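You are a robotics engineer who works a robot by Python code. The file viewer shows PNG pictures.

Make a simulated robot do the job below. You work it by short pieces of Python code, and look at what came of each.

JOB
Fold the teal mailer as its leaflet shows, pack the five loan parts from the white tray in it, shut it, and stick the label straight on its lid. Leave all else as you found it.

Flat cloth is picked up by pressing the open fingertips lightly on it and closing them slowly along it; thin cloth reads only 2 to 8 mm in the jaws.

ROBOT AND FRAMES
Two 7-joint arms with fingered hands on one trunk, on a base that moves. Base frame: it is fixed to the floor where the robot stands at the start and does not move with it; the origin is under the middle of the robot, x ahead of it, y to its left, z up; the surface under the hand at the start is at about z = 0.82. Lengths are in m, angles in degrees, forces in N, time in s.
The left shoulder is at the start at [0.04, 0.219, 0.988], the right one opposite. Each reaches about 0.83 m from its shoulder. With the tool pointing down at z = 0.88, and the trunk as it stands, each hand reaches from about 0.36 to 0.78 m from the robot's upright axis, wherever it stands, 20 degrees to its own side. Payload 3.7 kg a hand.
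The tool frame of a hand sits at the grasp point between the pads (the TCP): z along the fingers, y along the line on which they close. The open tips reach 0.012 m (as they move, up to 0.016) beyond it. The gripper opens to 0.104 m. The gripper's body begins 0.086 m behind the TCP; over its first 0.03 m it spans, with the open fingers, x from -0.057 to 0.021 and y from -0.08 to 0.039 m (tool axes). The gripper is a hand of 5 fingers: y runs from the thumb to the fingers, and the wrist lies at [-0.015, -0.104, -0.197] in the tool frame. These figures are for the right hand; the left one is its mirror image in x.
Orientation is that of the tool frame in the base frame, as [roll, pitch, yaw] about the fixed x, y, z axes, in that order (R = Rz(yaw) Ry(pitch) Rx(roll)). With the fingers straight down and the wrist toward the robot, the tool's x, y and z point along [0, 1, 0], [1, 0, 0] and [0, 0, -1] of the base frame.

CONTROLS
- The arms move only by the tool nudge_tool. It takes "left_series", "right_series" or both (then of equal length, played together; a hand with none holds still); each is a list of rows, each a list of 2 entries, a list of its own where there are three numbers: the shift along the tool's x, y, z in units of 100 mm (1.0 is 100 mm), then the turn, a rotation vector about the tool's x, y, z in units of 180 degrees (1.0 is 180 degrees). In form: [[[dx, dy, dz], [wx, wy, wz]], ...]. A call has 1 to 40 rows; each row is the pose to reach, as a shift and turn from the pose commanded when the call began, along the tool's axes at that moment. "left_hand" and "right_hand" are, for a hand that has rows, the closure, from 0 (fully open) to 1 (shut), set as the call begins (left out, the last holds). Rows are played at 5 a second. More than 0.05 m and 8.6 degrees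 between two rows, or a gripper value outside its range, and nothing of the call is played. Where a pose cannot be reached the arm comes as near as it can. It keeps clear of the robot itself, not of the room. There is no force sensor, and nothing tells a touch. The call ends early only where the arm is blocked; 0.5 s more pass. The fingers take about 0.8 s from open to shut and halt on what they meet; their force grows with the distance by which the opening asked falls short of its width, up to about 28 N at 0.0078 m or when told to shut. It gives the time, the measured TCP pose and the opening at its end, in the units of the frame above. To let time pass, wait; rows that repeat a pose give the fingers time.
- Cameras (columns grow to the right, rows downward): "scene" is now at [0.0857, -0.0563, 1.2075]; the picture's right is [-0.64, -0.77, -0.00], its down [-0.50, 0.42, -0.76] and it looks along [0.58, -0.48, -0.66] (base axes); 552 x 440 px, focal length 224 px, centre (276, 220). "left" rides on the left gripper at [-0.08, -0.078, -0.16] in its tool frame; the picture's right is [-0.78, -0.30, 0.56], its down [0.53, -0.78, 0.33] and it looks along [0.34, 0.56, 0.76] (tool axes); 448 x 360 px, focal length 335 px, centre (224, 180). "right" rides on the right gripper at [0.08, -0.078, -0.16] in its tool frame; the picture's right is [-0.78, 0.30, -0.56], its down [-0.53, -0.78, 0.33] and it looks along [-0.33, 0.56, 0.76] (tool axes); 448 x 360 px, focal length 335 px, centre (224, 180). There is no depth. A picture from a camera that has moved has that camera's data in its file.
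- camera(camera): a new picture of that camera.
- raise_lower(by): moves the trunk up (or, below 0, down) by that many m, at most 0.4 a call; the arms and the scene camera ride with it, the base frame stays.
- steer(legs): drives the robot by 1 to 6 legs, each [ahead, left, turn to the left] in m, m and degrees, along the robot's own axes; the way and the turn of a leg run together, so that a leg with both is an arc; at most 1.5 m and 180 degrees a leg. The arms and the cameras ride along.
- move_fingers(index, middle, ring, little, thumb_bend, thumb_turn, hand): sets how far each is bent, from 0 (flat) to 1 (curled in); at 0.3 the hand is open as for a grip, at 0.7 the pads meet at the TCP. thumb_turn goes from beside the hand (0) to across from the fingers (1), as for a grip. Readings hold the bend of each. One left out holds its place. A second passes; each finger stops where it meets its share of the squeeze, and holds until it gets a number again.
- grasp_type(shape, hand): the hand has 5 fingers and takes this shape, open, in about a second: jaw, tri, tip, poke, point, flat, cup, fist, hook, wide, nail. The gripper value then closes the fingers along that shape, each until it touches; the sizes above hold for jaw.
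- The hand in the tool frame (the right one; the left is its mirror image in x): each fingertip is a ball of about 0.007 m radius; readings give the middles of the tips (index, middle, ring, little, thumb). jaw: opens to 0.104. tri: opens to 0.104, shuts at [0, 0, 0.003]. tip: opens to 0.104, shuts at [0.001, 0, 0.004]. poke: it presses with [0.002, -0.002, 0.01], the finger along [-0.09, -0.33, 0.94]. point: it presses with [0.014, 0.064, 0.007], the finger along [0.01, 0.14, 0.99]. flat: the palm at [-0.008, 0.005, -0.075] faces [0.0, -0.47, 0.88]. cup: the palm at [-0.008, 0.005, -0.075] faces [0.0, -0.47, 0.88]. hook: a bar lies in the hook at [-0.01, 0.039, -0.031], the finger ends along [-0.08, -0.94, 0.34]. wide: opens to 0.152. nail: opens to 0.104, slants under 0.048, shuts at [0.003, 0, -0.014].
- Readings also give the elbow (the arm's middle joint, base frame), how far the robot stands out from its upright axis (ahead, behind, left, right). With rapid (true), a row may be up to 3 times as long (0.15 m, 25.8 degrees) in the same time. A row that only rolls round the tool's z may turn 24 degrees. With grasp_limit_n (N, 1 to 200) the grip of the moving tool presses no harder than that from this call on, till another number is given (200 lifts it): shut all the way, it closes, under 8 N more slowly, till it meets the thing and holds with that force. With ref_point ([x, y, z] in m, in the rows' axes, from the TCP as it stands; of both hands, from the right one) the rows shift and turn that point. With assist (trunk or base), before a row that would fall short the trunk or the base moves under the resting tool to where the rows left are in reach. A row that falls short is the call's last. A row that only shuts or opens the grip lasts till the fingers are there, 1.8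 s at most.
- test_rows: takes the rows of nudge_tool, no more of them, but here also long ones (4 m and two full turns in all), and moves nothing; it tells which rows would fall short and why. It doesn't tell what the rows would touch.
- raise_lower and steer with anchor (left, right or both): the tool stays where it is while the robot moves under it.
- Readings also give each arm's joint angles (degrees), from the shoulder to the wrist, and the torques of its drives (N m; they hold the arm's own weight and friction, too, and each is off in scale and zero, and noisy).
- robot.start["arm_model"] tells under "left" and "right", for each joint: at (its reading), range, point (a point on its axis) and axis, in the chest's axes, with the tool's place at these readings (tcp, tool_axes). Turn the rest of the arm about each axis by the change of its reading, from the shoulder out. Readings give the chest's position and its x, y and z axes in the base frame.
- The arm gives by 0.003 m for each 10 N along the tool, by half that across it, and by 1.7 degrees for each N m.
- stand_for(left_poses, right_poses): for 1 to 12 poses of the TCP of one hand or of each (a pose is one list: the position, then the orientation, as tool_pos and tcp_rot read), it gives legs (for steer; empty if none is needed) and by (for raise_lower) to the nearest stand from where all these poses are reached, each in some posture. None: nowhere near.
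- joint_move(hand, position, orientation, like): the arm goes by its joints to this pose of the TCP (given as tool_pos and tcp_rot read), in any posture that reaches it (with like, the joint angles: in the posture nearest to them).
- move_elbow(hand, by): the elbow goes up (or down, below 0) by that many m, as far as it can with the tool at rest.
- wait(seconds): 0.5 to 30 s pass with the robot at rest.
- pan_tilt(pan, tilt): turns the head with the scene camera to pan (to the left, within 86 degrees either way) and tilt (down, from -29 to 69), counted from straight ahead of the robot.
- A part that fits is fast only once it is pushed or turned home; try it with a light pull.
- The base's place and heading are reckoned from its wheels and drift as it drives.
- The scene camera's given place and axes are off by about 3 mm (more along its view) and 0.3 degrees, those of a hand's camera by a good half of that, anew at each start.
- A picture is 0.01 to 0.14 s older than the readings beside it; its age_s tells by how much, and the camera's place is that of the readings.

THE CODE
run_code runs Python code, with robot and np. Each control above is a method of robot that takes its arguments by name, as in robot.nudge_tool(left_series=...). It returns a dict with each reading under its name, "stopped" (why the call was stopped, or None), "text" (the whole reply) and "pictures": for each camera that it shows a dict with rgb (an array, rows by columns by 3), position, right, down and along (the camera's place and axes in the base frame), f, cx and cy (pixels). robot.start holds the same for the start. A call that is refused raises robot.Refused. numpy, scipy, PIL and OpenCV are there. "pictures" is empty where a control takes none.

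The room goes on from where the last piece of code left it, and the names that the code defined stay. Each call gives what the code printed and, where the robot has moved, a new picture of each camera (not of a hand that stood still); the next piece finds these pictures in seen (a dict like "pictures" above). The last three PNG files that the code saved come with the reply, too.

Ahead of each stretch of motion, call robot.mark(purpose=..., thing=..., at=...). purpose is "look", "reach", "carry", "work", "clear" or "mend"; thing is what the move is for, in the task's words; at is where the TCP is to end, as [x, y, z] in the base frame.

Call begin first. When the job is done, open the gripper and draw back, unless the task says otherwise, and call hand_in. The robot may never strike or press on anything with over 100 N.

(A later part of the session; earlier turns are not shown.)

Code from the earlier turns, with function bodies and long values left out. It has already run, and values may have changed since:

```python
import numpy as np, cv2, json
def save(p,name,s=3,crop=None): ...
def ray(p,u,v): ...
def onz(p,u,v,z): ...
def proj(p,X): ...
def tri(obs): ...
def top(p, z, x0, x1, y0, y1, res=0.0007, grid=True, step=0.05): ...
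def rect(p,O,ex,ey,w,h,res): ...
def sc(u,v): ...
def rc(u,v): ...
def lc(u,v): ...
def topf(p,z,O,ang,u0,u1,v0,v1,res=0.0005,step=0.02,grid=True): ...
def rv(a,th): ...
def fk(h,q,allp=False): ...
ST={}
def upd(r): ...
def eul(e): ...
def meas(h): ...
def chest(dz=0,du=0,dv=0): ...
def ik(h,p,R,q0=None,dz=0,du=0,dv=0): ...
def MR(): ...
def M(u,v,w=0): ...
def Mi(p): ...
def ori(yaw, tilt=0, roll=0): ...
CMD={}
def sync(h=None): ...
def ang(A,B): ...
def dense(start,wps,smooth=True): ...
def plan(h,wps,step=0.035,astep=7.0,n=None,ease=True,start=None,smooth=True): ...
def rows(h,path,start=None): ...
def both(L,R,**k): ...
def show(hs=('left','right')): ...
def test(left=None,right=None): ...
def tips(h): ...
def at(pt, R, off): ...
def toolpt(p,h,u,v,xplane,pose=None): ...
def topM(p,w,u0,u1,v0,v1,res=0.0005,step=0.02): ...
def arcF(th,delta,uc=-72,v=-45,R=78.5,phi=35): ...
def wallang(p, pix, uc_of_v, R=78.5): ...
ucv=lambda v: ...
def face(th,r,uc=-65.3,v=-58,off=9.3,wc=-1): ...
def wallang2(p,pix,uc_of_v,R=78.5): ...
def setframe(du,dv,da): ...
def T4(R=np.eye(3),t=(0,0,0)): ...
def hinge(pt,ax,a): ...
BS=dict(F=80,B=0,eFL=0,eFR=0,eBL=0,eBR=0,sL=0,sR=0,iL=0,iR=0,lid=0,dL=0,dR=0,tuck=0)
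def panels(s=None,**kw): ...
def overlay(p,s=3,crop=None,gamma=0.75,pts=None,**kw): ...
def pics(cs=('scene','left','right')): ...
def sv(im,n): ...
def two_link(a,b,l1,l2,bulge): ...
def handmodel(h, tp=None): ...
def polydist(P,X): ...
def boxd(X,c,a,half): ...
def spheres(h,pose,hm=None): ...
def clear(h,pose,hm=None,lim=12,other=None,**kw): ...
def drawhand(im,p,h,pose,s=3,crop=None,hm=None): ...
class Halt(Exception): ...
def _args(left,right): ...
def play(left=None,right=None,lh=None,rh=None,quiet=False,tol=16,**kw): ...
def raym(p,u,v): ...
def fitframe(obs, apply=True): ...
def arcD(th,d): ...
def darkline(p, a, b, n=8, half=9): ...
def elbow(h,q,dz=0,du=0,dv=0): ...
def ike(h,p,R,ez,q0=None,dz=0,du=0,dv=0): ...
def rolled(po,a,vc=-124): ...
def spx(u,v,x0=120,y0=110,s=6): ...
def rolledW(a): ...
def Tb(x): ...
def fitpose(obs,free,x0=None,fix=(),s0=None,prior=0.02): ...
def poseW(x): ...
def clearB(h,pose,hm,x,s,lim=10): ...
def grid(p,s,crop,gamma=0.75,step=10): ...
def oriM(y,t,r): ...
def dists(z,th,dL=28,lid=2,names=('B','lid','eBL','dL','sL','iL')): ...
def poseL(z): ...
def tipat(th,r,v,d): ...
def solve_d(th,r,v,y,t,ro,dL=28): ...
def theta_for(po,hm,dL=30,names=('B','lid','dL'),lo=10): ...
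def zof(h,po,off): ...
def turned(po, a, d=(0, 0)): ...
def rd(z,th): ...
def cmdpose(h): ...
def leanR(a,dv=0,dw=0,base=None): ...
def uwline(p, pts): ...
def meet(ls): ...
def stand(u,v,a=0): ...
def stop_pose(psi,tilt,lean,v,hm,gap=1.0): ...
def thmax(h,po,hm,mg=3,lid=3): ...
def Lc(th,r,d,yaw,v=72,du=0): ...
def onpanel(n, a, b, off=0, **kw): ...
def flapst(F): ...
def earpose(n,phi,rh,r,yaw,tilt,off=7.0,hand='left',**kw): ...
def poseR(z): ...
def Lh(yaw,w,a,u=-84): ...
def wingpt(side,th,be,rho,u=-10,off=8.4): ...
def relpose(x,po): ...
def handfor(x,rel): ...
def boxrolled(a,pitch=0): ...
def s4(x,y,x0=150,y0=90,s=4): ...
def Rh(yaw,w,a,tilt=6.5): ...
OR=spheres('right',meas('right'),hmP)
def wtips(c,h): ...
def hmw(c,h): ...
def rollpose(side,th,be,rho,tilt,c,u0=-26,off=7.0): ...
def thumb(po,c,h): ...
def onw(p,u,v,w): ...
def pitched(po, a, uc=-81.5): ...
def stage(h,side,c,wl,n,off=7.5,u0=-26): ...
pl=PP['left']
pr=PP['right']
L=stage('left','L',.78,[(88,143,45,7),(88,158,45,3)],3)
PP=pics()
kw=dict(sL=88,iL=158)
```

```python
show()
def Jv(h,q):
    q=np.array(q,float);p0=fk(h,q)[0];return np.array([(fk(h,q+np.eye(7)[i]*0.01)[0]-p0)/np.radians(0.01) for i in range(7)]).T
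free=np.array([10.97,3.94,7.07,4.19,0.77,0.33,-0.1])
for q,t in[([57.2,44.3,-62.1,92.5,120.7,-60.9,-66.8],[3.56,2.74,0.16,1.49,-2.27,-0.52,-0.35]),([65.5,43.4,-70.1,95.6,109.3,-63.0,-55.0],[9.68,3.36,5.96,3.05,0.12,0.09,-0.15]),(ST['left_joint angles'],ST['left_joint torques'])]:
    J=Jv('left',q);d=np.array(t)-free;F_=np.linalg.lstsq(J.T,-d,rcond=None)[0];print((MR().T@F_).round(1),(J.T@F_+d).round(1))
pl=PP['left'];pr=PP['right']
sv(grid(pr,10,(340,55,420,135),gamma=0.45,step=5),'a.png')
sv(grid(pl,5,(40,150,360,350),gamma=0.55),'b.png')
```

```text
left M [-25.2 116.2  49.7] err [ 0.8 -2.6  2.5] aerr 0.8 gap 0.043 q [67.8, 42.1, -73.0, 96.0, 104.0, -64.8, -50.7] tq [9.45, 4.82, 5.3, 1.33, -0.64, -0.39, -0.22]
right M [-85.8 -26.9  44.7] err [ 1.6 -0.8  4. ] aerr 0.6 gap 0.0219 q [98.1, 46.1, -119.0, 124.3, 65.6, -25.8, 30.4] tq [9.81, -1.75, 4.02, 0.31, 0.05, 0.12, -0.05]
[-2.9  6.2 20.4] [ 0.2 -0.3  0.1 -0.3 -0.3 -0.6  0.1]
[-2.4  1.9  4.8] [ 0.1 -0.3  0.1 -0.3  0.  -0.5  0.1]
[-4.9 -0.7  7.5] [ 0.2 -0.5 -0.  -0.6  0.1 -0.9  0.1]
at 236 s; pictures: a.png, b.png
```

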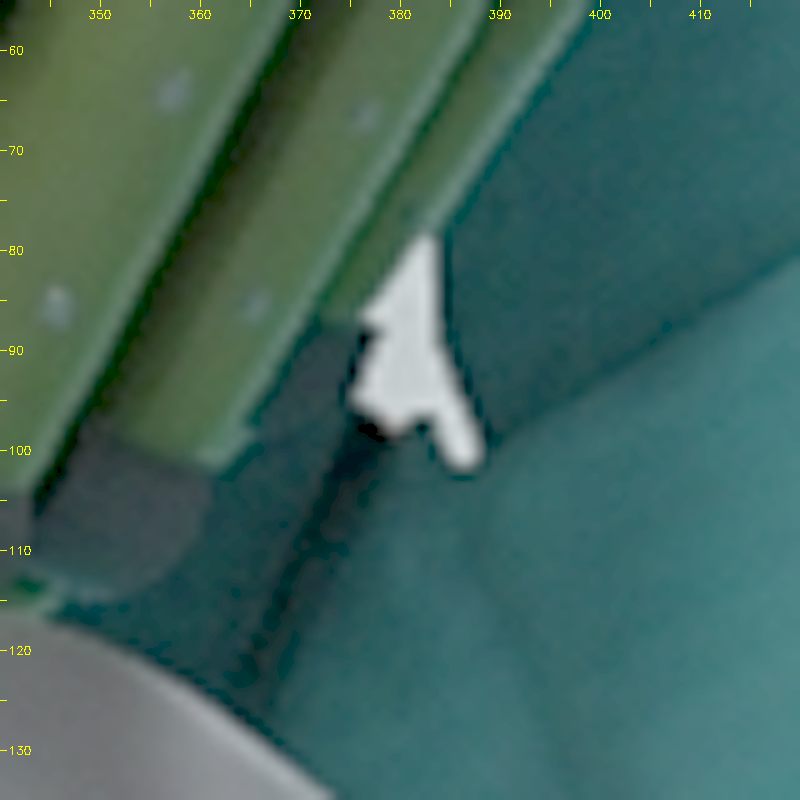

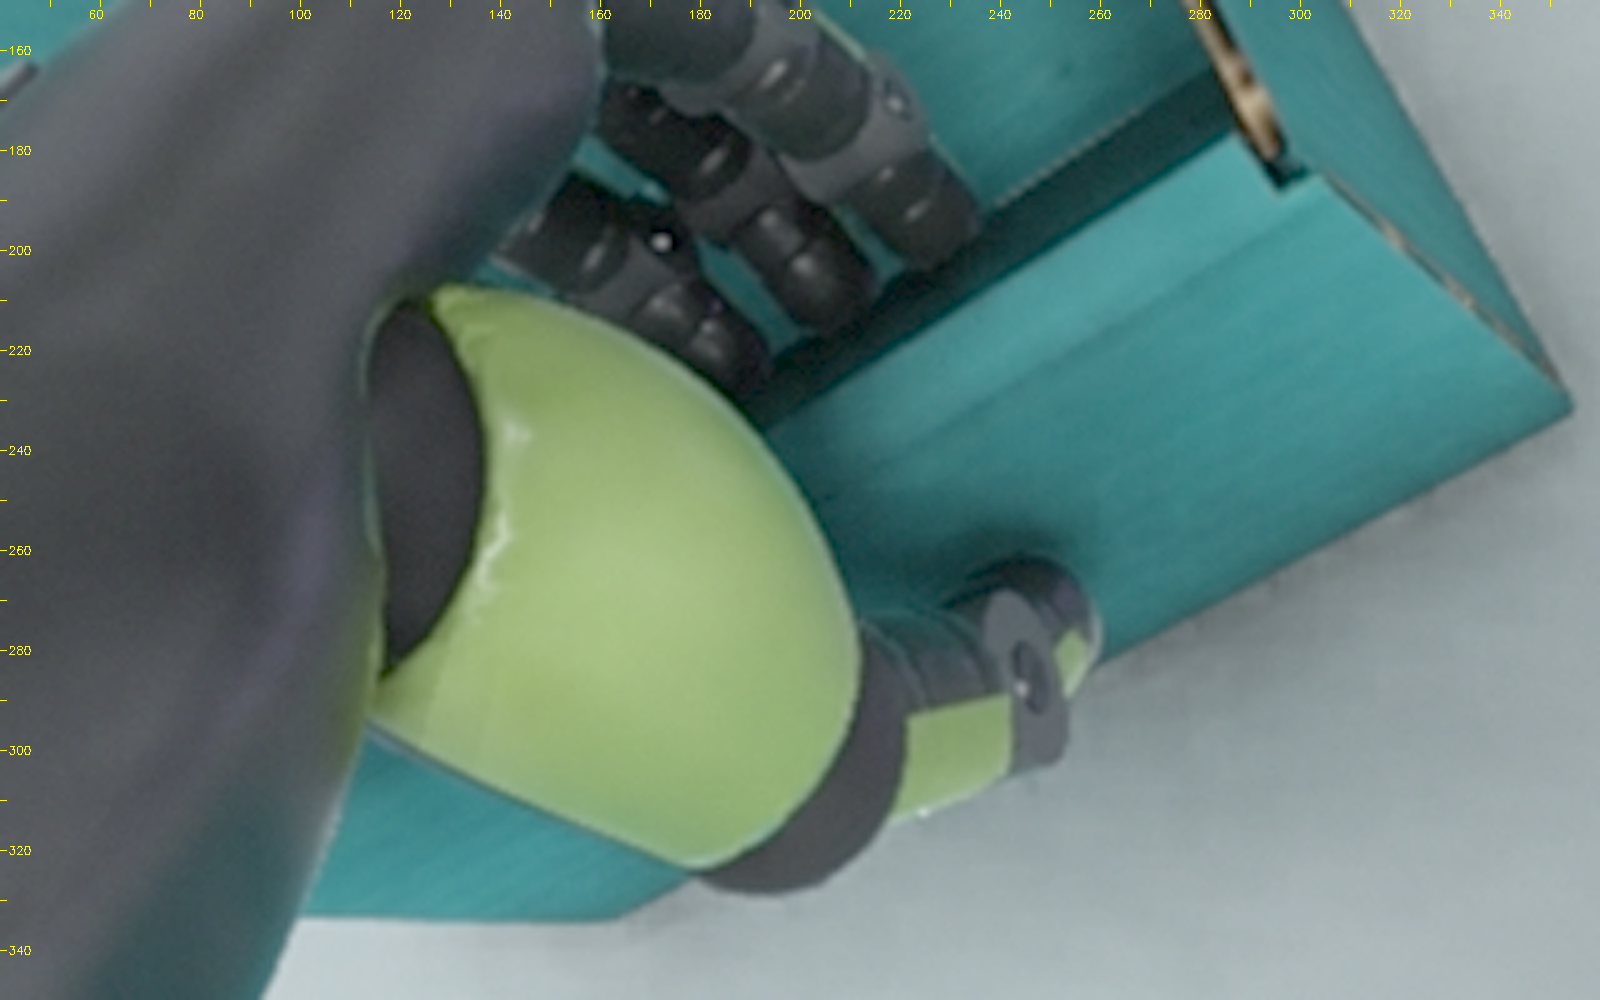

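```python
sv(grid(pr,18,(212,12,262,62),gamma=0.4,step=5),'a.png')
sv(grid(pl,18,(270,150,320,200),gamma=0.55,step=5),'b.png')
for nm,(u,v) in dict(fw_in=(294,181),fw_out=(298,178),fw_far_in=(249,85),strip_in=(288,176),strip_notch=(296,187.5),outer_top=(304,184)).items(): print(nm,onw(pl,u,v,80).round(1))
print('base corner',onw(pl,354.5,231.5,0.5).round(1),'rear base',onw(pl,163,333.5,0.5).round(1))
print(Mi(pl['position']))
sv(grid(pl,3,(150,0,400,260),gamma=0.6),'c.png')
```

```text
fw_in [-79.8 122.3  80. ]
fw_out [-81.9 122.1  80. ]
fw_far_in [-81.9  52.1  80. ]
strip_in [-78.4 118.4  80. ]
strip_notch [-79.3 125.7  80. ]
outer_top [-83.  126.3  80. ]
base corner [-81.7 124.7   0.5] rear base [ 81.2 124.    0.5]
[-106.10742285  202.99219903  204.7       ]
at 236 s; pictures: a.png, b.png, c.png
```

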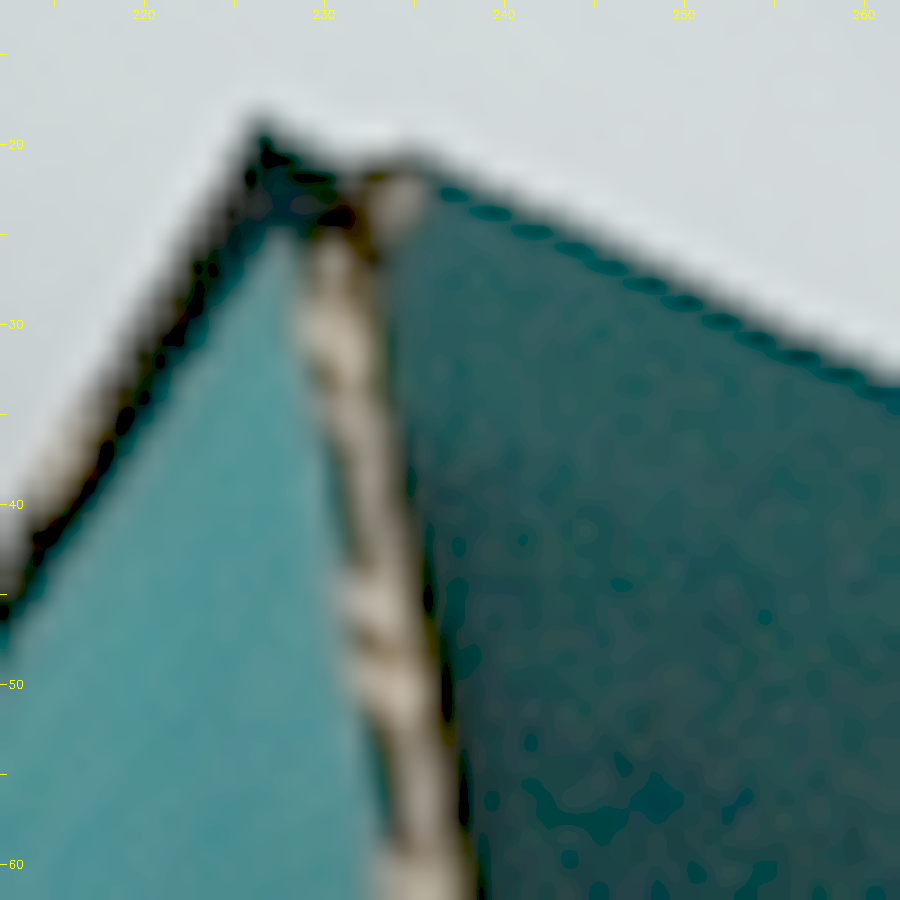

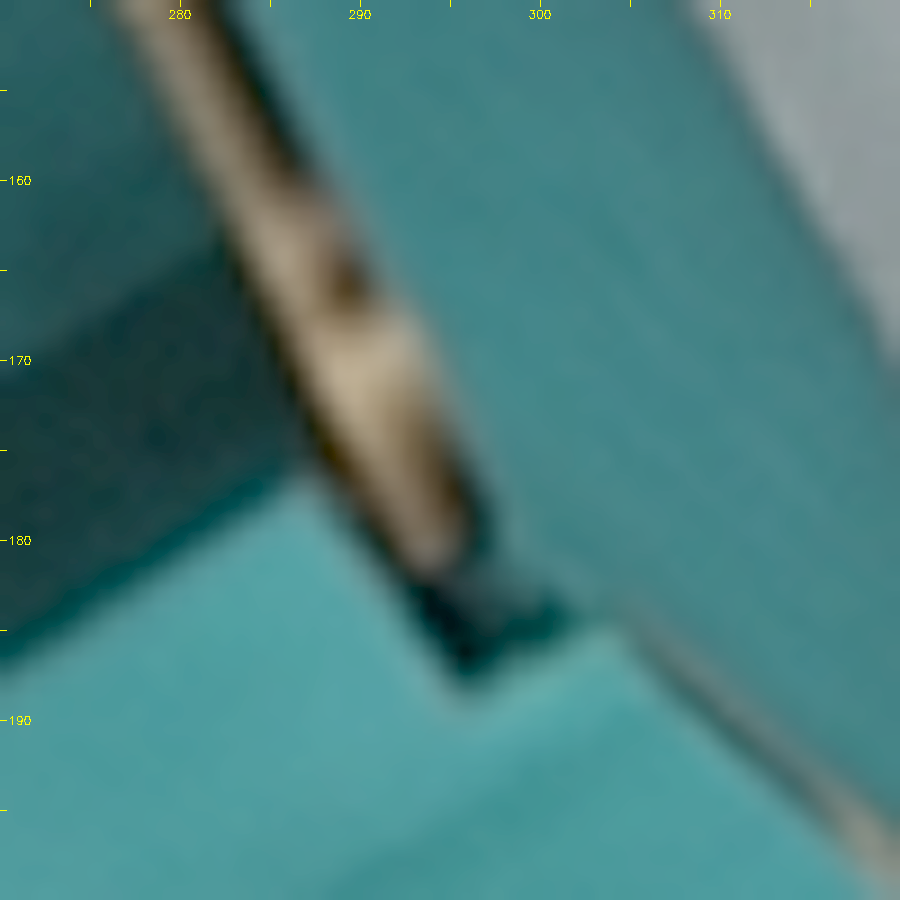

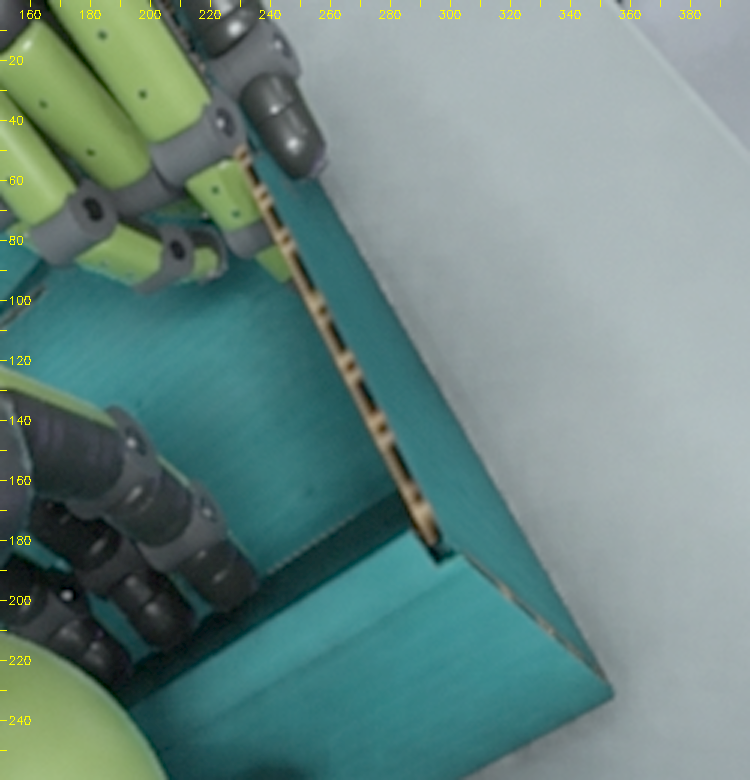

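```python
robot.mark(purpose='mend',thing='left inner wall of the mailer',at=M(-26,116,50).tolist())
gB=CMD['left']
play(plan('left',[(M(-26,115,51),gB[1])],n=2),plan('right',[pitched(CMD['right'],-1.8)],n=2),lh=.68,tol=8)
print(tips('left').round(0),ST['left_bend'])
P1=pics()
robot.mark(purpose='work',thing='left inner wall of the mailer',at=M(-26,119,44).tolist())
play(plan('left',[(M(-26,118,43),gB[1])],n=2),lh=.80,tol=10)
print(tips('left').round(0),ST['left_bend'])
PP=pics()
kw=dict(sL=88,iL=150)
sv(np.vstack([grid(P1['left'],4,(200,110,400,250),gamma=0.6),grid(PP['left'],4,(200,110,400,250),gamma=0.6)]),'b.png')
sv(np.hstack([overlay(P1['scene'],4,(220,100,390,280),**kw),overlay(PP['scene'],4,(220,100,390,280),**kw)]),'a.png')
```

```text
left M [-24.5 114.9  50.5] err [ 1.5 -0.1 -0.5] aerr 0.4 gap 0.047 q [68.0, 41.8, -73.1, 96.1, 103.5, -65.0, -49.7] tq [11.79, 2.12, 6.99, 3.02, 0.27, 0.27, -0.11]
right M [-86.  -27.3  43.7] err [ 2.6 -1.2  3.2] aerr 0.4 gap 0.0219 q [96.6, 47.1, -117.7, 125.7, 60.6, -27.0, 33.0] tq [9.46, -1.19, 4.43, 0.68, -0.05, 0.16, 0.04]
[[-30.  80.  48.]
 [-13.  80.  49.]
 [  3.  83.  53.]
 [ 17.  85.  64.]
 [-24. 138.  47.]] [0.49, 0.48, 0.51, 0.53, 0.56, 1.0]
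left M [-24.5 116.8  45.3] err [ 1.5 -1.2  2.3] aerr 0.4 gap 0.0403 q [67.3, 42.0, -73.1, 95.8, 103.4, -64.6, -50.7] tq [10.19, 3.05, 6.32, 2.04, -0.07, 0.0, -0.19]
[[-30.  84.  43.]
 [-13.  84.  44.]
 [  3.  87.  46.]
 [ 17.  87.  58.]
 [-25. 136.  43.]] [0.51, 0.5, 0.53, 0.54, 0.6, 1.0]
at 237 s; pictures: scene, left, b.png, a.png
```

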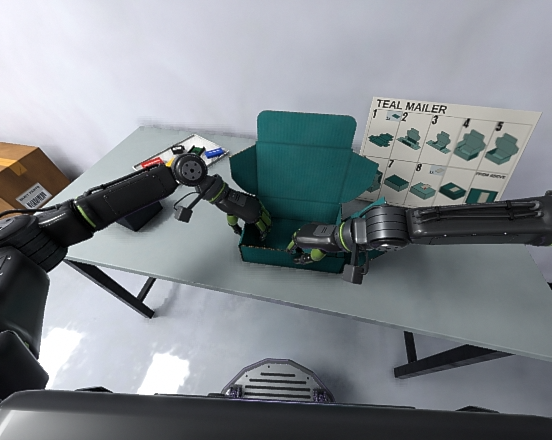

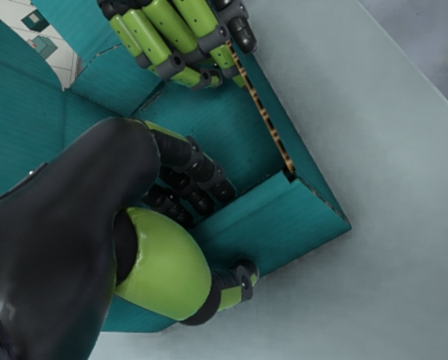

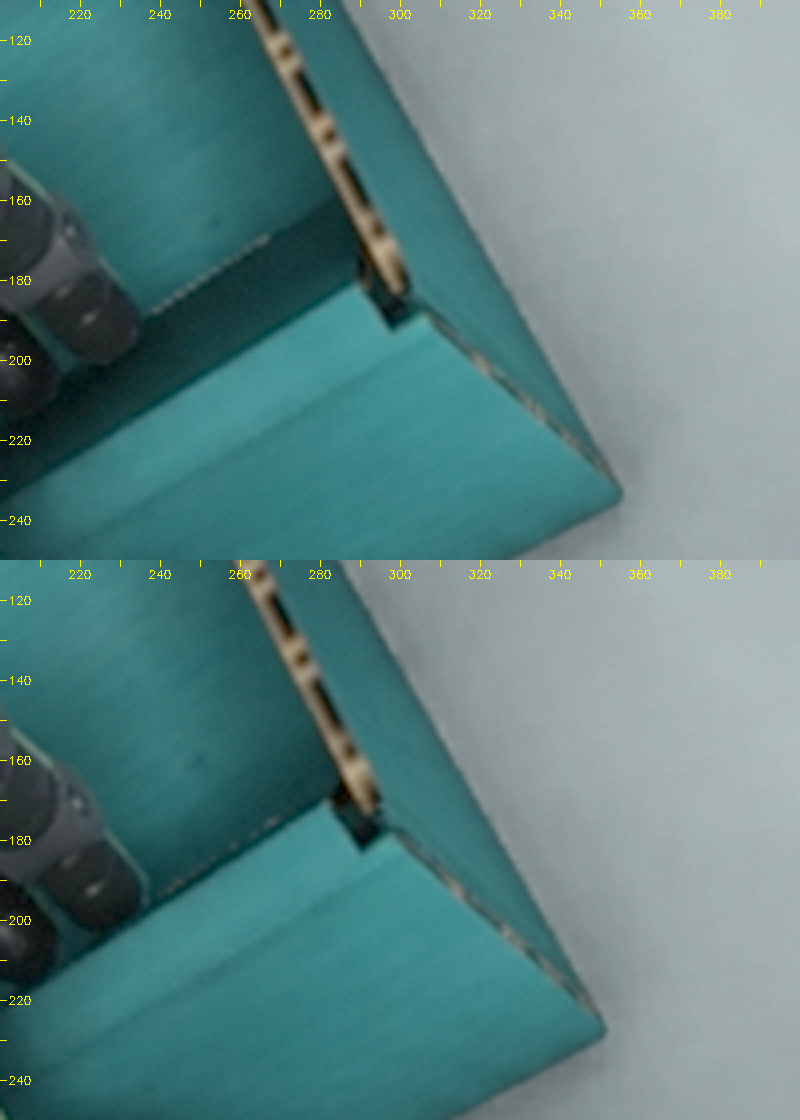

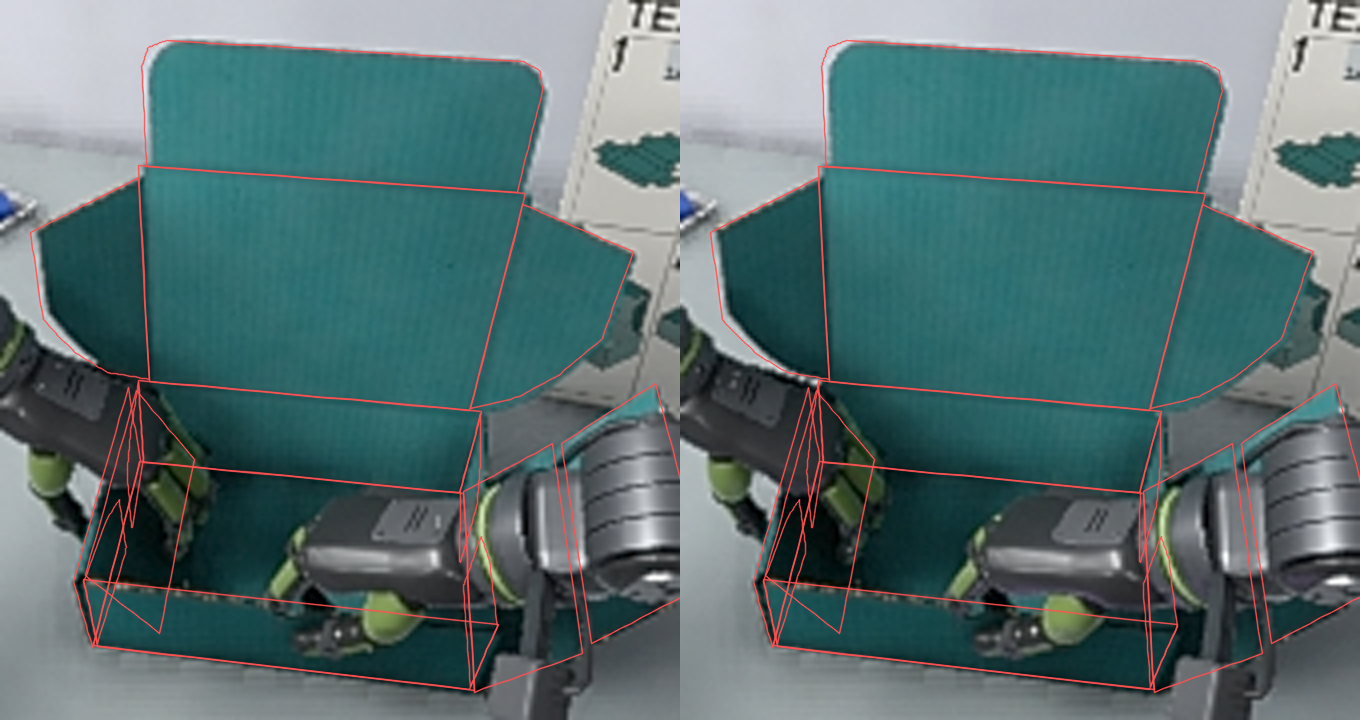

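```python
BS.update(F=89)
gC=(M(-26,121,29),ori(-90,0,0))
print(clear('left',gC,hmw(.92,'left'),lim=6,other=OR,sL=90,iL=178))
robot.mark(purpose='work',thing='left inner wall of the mailer',at=gC[0].tolist())
play(plan('left',[(M(-26,118,35),ori(-90,2,0)),gC],n=5,ease=False),lh=1.0,tol=12,grasp_limit_n=8)
print(tips('left').round(0),ST['left_bend'])
PP=pics()
kw=dict(sL=90,iL=178)
sv(grid(PP['left'],3,(100,50,400,350),gamma=0.6),'b.png')
sv(overlay(PP['scene'],6,(220,100,390,280),**kw),'a.png')
sv(overlay(PP['right'],3,(150,0,448,240),gamma=0.5,**kw),'c.png')
```

```text
idx-eFL 3, mid-eFL 2, ring-eFL 4, ring-eBL 1, lit-eBL -3, th-sL 2, idx-iL -1, mid-iL -1, ring-iL 0, lit-iL -2
left M [-22.9 115.9  37.9] err [ 3.1 -5.1  8.9] aerr 1.4 gap 0.0402 q [67.5, 41.1, -74.1, 95.4, 101.3, -65.0, -50.0] tq [7.45, 5.48, 2.46, 0.56, -1.57, -1.1, -0.25]
[[-29.  85.  34.]
 [-11.  84.  35.]
 [  5.  86.  38.]
 [ 19.  88.  51.]
 [-23. 135.  36.]] [0.51, 0.51, 0.53, 0.55, 0.59, 1.0]
at 238 s; pictures: scene, left, b.png, a.png, c.png
```

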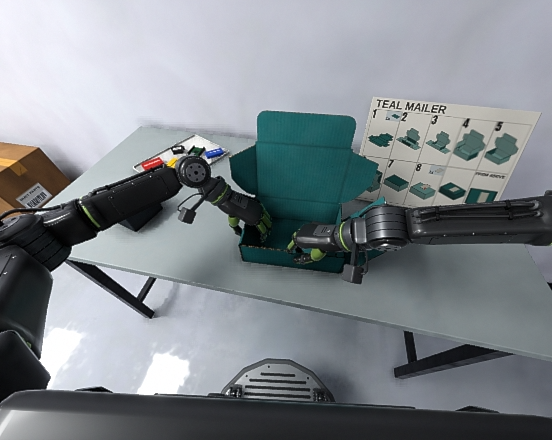

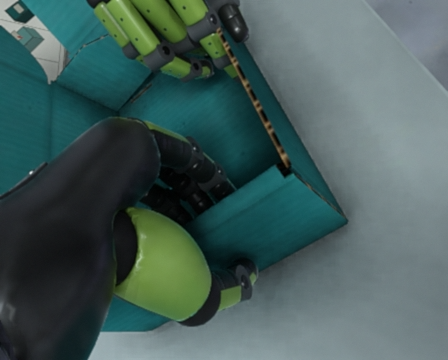

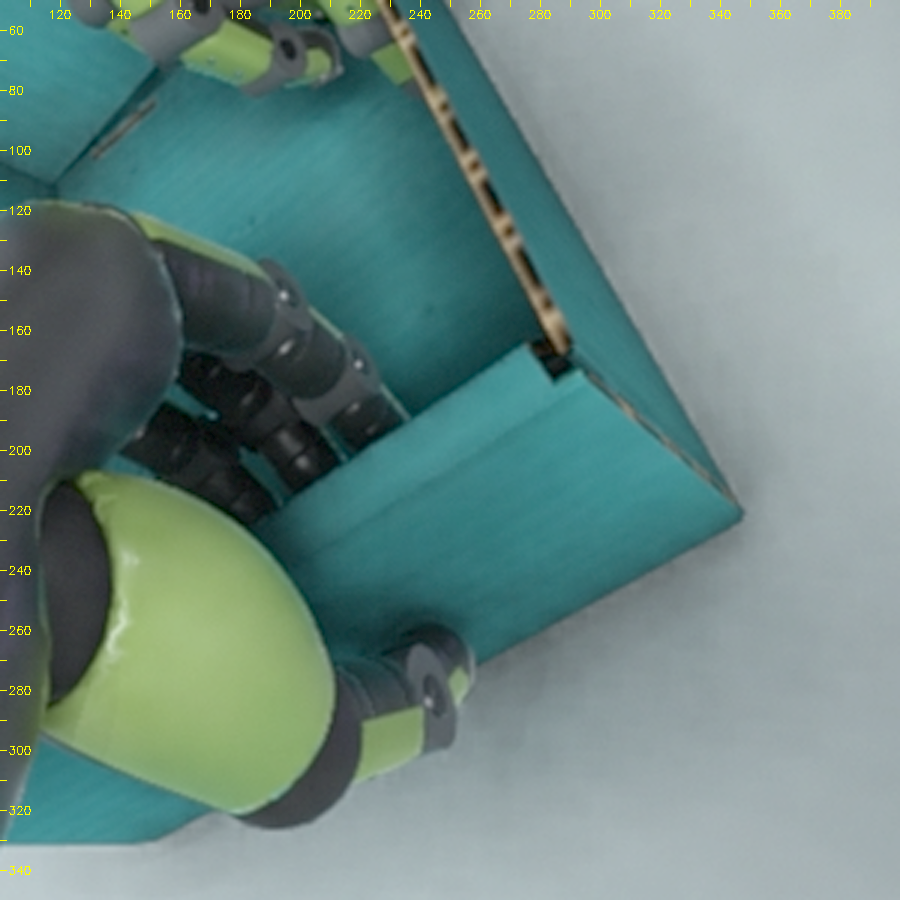

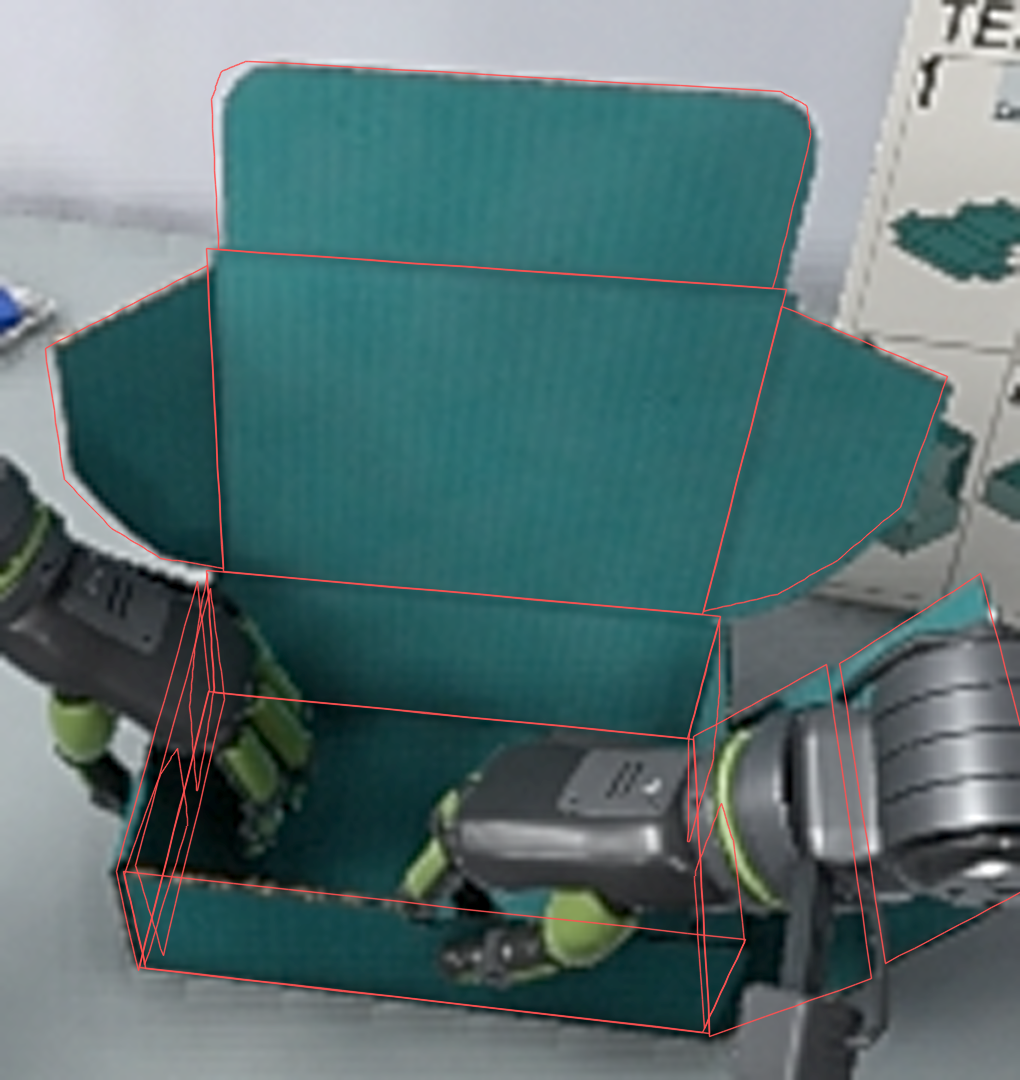

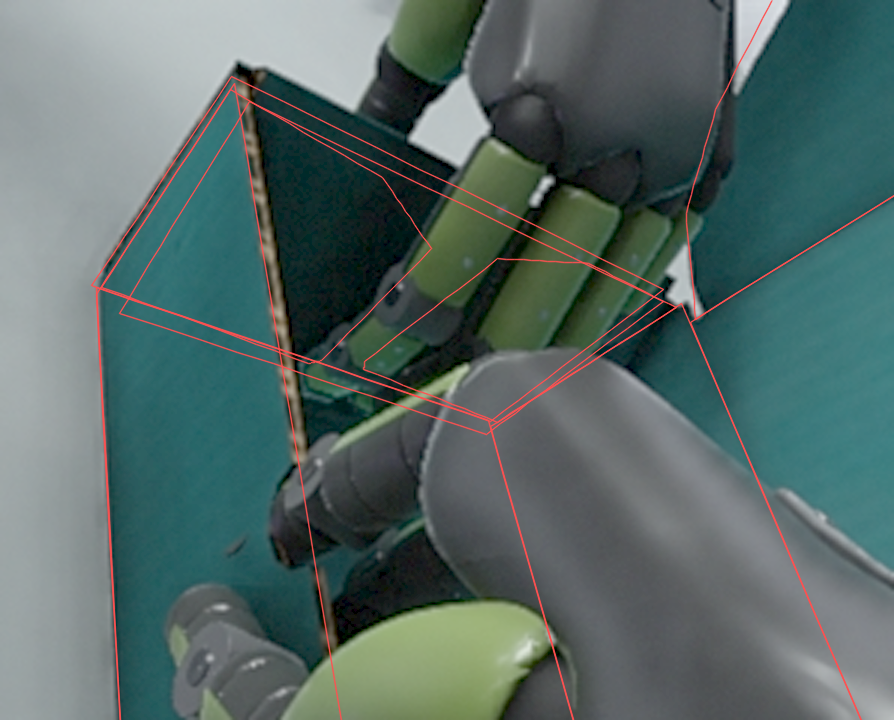

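```python
BS.update(B=83.5,sL=88.5,iL=153,eFL=90,eBL=90,eBR=94,eFR=91)
def pitchB(po,a):
    Rr=MR()@rv([0,1,0],-a)@MR().T;c=M(81.5,0,1.4)
    return (c+Rr@(po[0]-c),Rr@po[1])
pe=onpanel('eBR',81.5+48,-(121+62),0,eBR=91);print(pe)
OL=spheres('left',meas('left'),hmw(.72,'left'))
for ro in(0,8,-8):
    gE=(M(*pe),ori(90,4,ro));gU=(M(pe[0]-8,pe[1]+4,105),ori(90,6,ro));gP=pitchB(gE,6.8)
    print(ro,'z',(MR().T@gE[1][:,2]).round(2),Mi(gP[0]).round(1))
    print('  up',clear('right',gU,hmw(.5,'right'),lim=15,other=OL))
    print('  dn',clear('right',gE,hmw(.75,'right'),lim=15,other=OL))
    print('  pull',clear('right',gP,hmw(.98,'right'),lim=15,other=OL,B=90.3))
sv(overlay(PP['scene'],8,(300,170,400,290),gamma=.5),'a.png')
```

```text
[  25.34168141 -119.9179508    56.10897936]
0 z [ 0.    0.07 -1.  ] [  19.3 -119.9   49.1]
  up 
  dn lit-B 13, lit-lid 14, idx-eBR 15, lit-eBR 15, th-sR 4, th-iR 5
  pull lit-B 13, lit-lid 14, idx-eFR 12, idx-eBR -3, mid-eBR -2, ring-eBR 0, lit-eBR -3, th-eBR 3, lit-dR 14, th-sR 12
8 z [-0.14  0.07 -0.99] [  19.3 -119.9   49.1]
  up palm-dR 15
  dn lit-B 10, palm-lid 2, lit-lid 5, idx-eBR 15, palm-dR 1, lit-dR 8, wrist-dR 1, th-sR 4, th-iR 5
  pull lit-B 9, palm-lid 2, lit-lid 5, idx-eFR 12, idx-eBR -3, mid-eBR -1, ring-eBR 1, lit-eBR -2, th-eBR 3, palm-dR 1, lit-dR 8, wrist-dR 1, th-sR 13
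-8 z [ 0.14  0.07 -0.99] [  19.3 -119.9   49.1]
  up 
  dn idx-eBR 15, lit-eBR 14, th-sR 4, th-iR 5
  pull idx-eFR 10, idx-eBR -3, mid-eBR -2, ring-eBR -0, lit-eBR -3, th-eBR 3, th-sR 12
at 238 s; pictures: a.png
```

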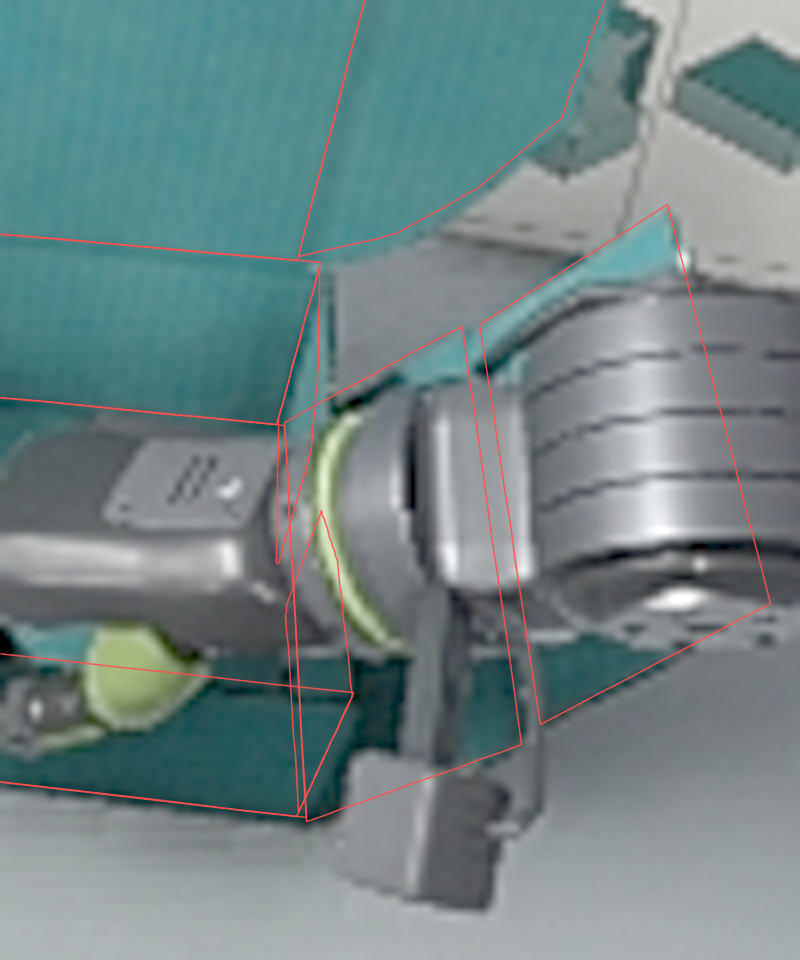

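```python
gE=(M(24,-119.5,56),ori(90,0,-5));gU=(M(14,-112,103),ori(90,2,-5));gP=pitchB(gE,6.8)
r0=CMD['right'];m0=meas('right')
w1=(M(-86,-27,46),r0[1]);w2=(M(-82,-32,98),ori(70,6,0));w3=(M(-35,-75,112),ori(80,4,-3))
for nm,po,c in[('w1',w1,.5),('w2',w2,.5),('w3',w3,.5),('U',gU,.5),('E',gE,.78)]: print(nm,clear('right',po,hmw(c,'right'),lim=12,other=OL))
R1=[w1,w1]+plan('right',[w2,w3,gU],start=w1,step=.03)
R2=plan('right',[gE],start=gU,n=3)
print(len(R1));print(robot.test_rows(**_args(None,R1+R2+[gP]))['text'][:500])
```

```text
w1 idx-F -0
w2 th-F 9
w3 
U 
E th-sR 8, th-iR 9
9
every row is in reach
right fingertips at the last pose, as now bent (base frame): [[0.452, -0.552, 0.862], [0.465, -0.589, 0.87], [0.481, -0.566, 0.874], [0.494, -0.564, 0.89], [0.443, -0.574, 0.874]]
at 238 s; pictures: scene
```

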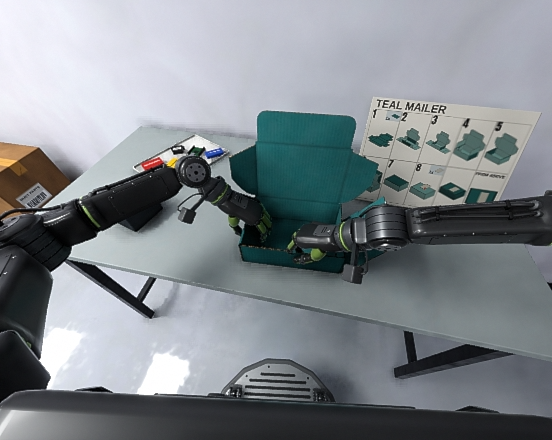

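```python
robot.mark(purpose='mend',thing='left wall of the mailer',at=M(-25,116.5,30).tolist())
play([(M(-25,116.5,30),CMD['left'][1])],tol=14)
P1=pics(('left',))
robot.mark(purpose='reach',thing='rear right corner flap of the mailer',at=gE[0].tolist())
play(None,R1,rh=.5)
show(['left']);print(tips('left').round(0))
PP=pics()
sv(np.vstack([grid(P1['left'],4,(200,110,400,250),gamma=0.6),grid(PP['left'],4,(200,110,400,250),gamma=0.6)]),'b.png')
sv(overlay(PP['scene'],6,(220,100,390,280)),'a.png')
sv(overlay(PP['right'],2,None,gamma=0.55),'c.png')
```

```text
left M [-23.1 115.3  36.2] err [ 1.9 -1.2  6.2] aerr 1.0 gap 0.0402 q [67.7, 40.5, -74.3, 95.0, 100.9, -65.2, -49.5] tq [8.85, 2.53, 4.06, 1.05, -0.94, -0.06, -0.26]
right M [  14.5 -111.4  103. ] err [0.5 0.6 0. ] aerr 0.4 gap 0.0744 q [101.4, 51.9, -109.3, 102.5, 120.1, -45.9, -49.5] tq [13.46, -1.71, 7.41, -0.71, 0.27, 0.78, 0.07]
left M [-23.1 115.5  35.6] err [ 1.9 -1.   5.6] aerr 0.9 gap 0.04 q [68.2, 40.7, -75.3, 95.2, 101.1, -64.6, -49.5] tq [8.9, 2.47, 4.68, 1.68, -0.55, 0.03, -0.24]
[[-29.  85.  32.]
 [-12.  85.  33.]
 [  5.  87.  36.]
 [ 19.  88.  48.]
 [-23. 135.  34.]]
at 242 s; pictures: scene, right, b.png, a.png, c.png
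```

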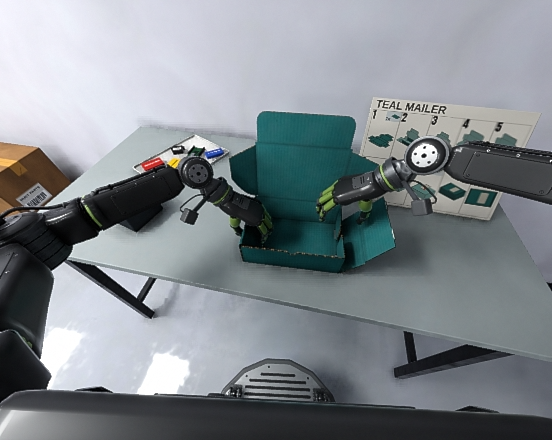

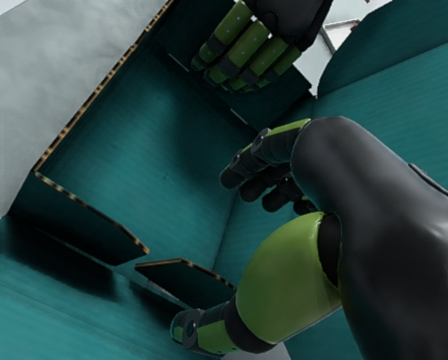

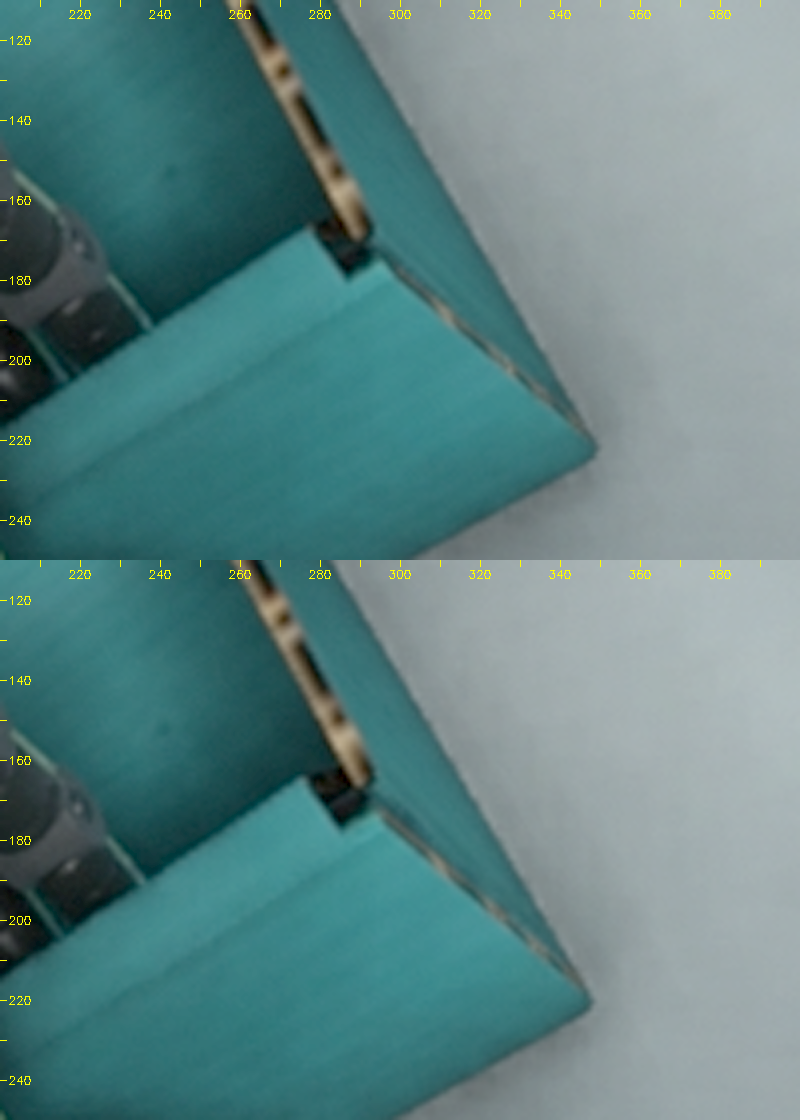

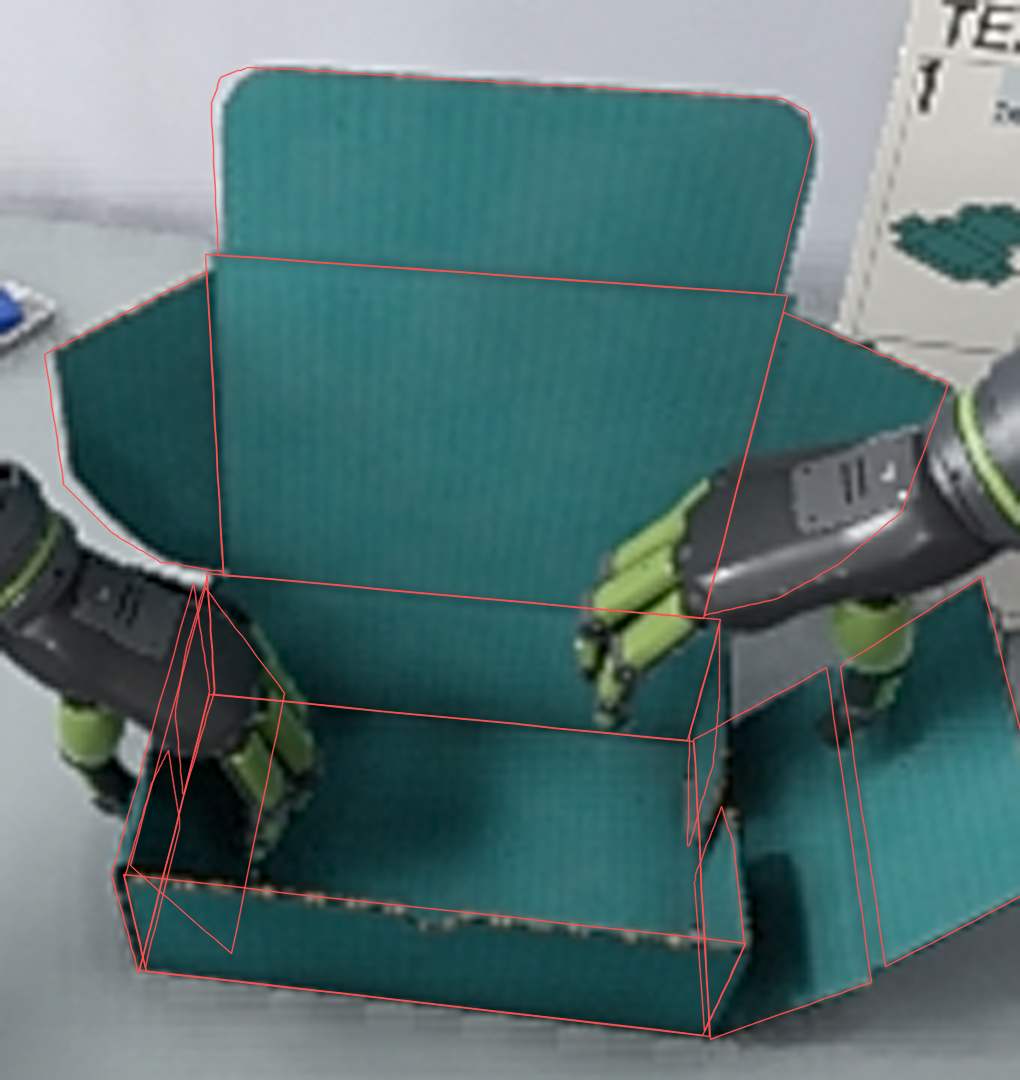

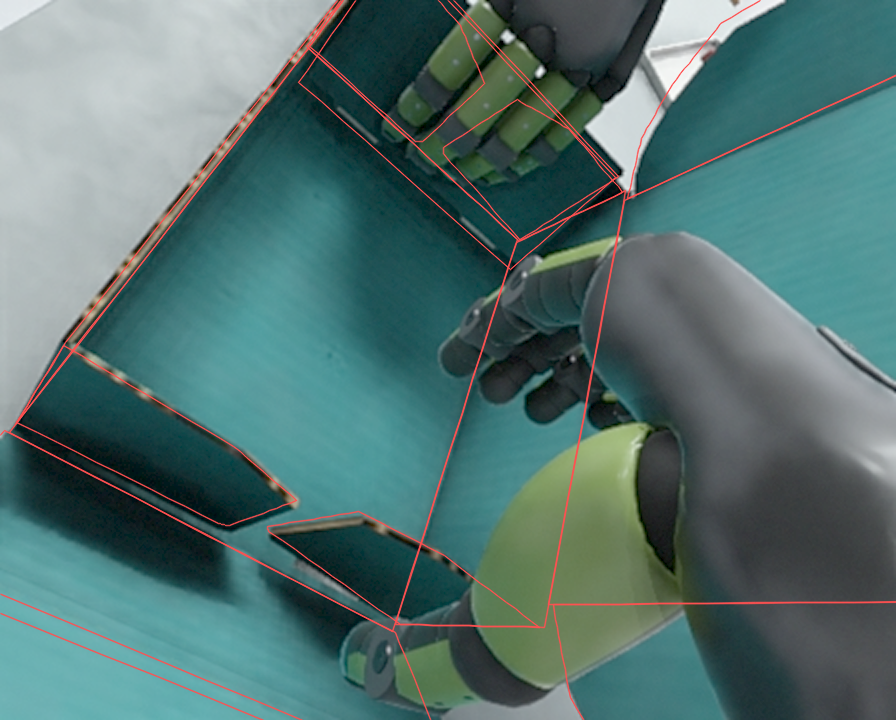

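```python
BS.update(F=88,iL=155)
play(None,plan('right',[(M(22,-118,85),gE[1]),gE],n=3),rh=.78)
play(None,[gE],rh=1.0,grasp_limit_n=20)
print(tips('right').round(0),ST['right_bend'])
assert ST['right_finger_gap']<0.008
robot.mark(purpose='work',thing='back wall of the mailer',at=gP[0].tolist())
play(None,plan('right',[gP],n=3))
show(['left']);print(tips('left').round(0),ST['left_bend'])
PP=pics()
sv(overlay(PP['scene'],6,(220,100,390,280),B=90),'a.png')
sv(overlay(PP['right'],2,None,gamma=0.55,B=90),'c.png')
```

```text
right M [  25.2 -119.6   55.2] err [ 1.2 -0.1 -0.8] aerr 0.1 gap 0.0355 q [97.1, 49.9, -111.6, 98.8, 118.5, -43.2, -53.2] tq [14.69, -1.0, 7.2, -0.29, 0.24, 0.73, 0.08]
right M [  25.1 -119.    56.4] err [1.1 0.5 0.4] aerr 0.2 gap 0.0 q [97.1, 49.9, -111.6, 98.8, 118.5, -43.2, -53.4] tq [14.23, -0.09, 6.68, -0.96, 0.24, 0.24, 0.17]
[[  15. -115.   52.]
 [  36. -115.   54.]
 [  54. -116.   58.]
 [  66. -117.   73.]
 [  25. -127.   53.]] [0.7, 0.71, 0.71, 0.71, 0.69, 1.0]
right M [  21.8 -119.1   55.5] err [3.9 0.4 6.7] aerr 0.4 gap 0.0 q [100.2, 52.1, -115.9, 105.6, 109.7, -35.2, -48.2] tq [7.69, -1.89, 2.09, 1.94, 0.43, -0.85, 0.18]
left M [-23.4 115.5  35.2] err [ 1.6 -1.   5.2] aerr 0.7 gap 0.0397 q [68.3, 40.7, -75.3, 95.3, 101.0, -64.8, -49.4] tq [9.2, 2.27, 5.29, 1.82, -0.26, 0.33, -0.24]
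[[-29.  85.  31.]
 [-12.  85.  33.]
 [  5.  87.  36.]
 [ 19.  88.  47.]
 [-22. 134.  33.]] [0.53, 0.52, 0.54, 0.55, 0.59, 1.0]
at 246 s; pictures: scene, right, a.png, c.png
```

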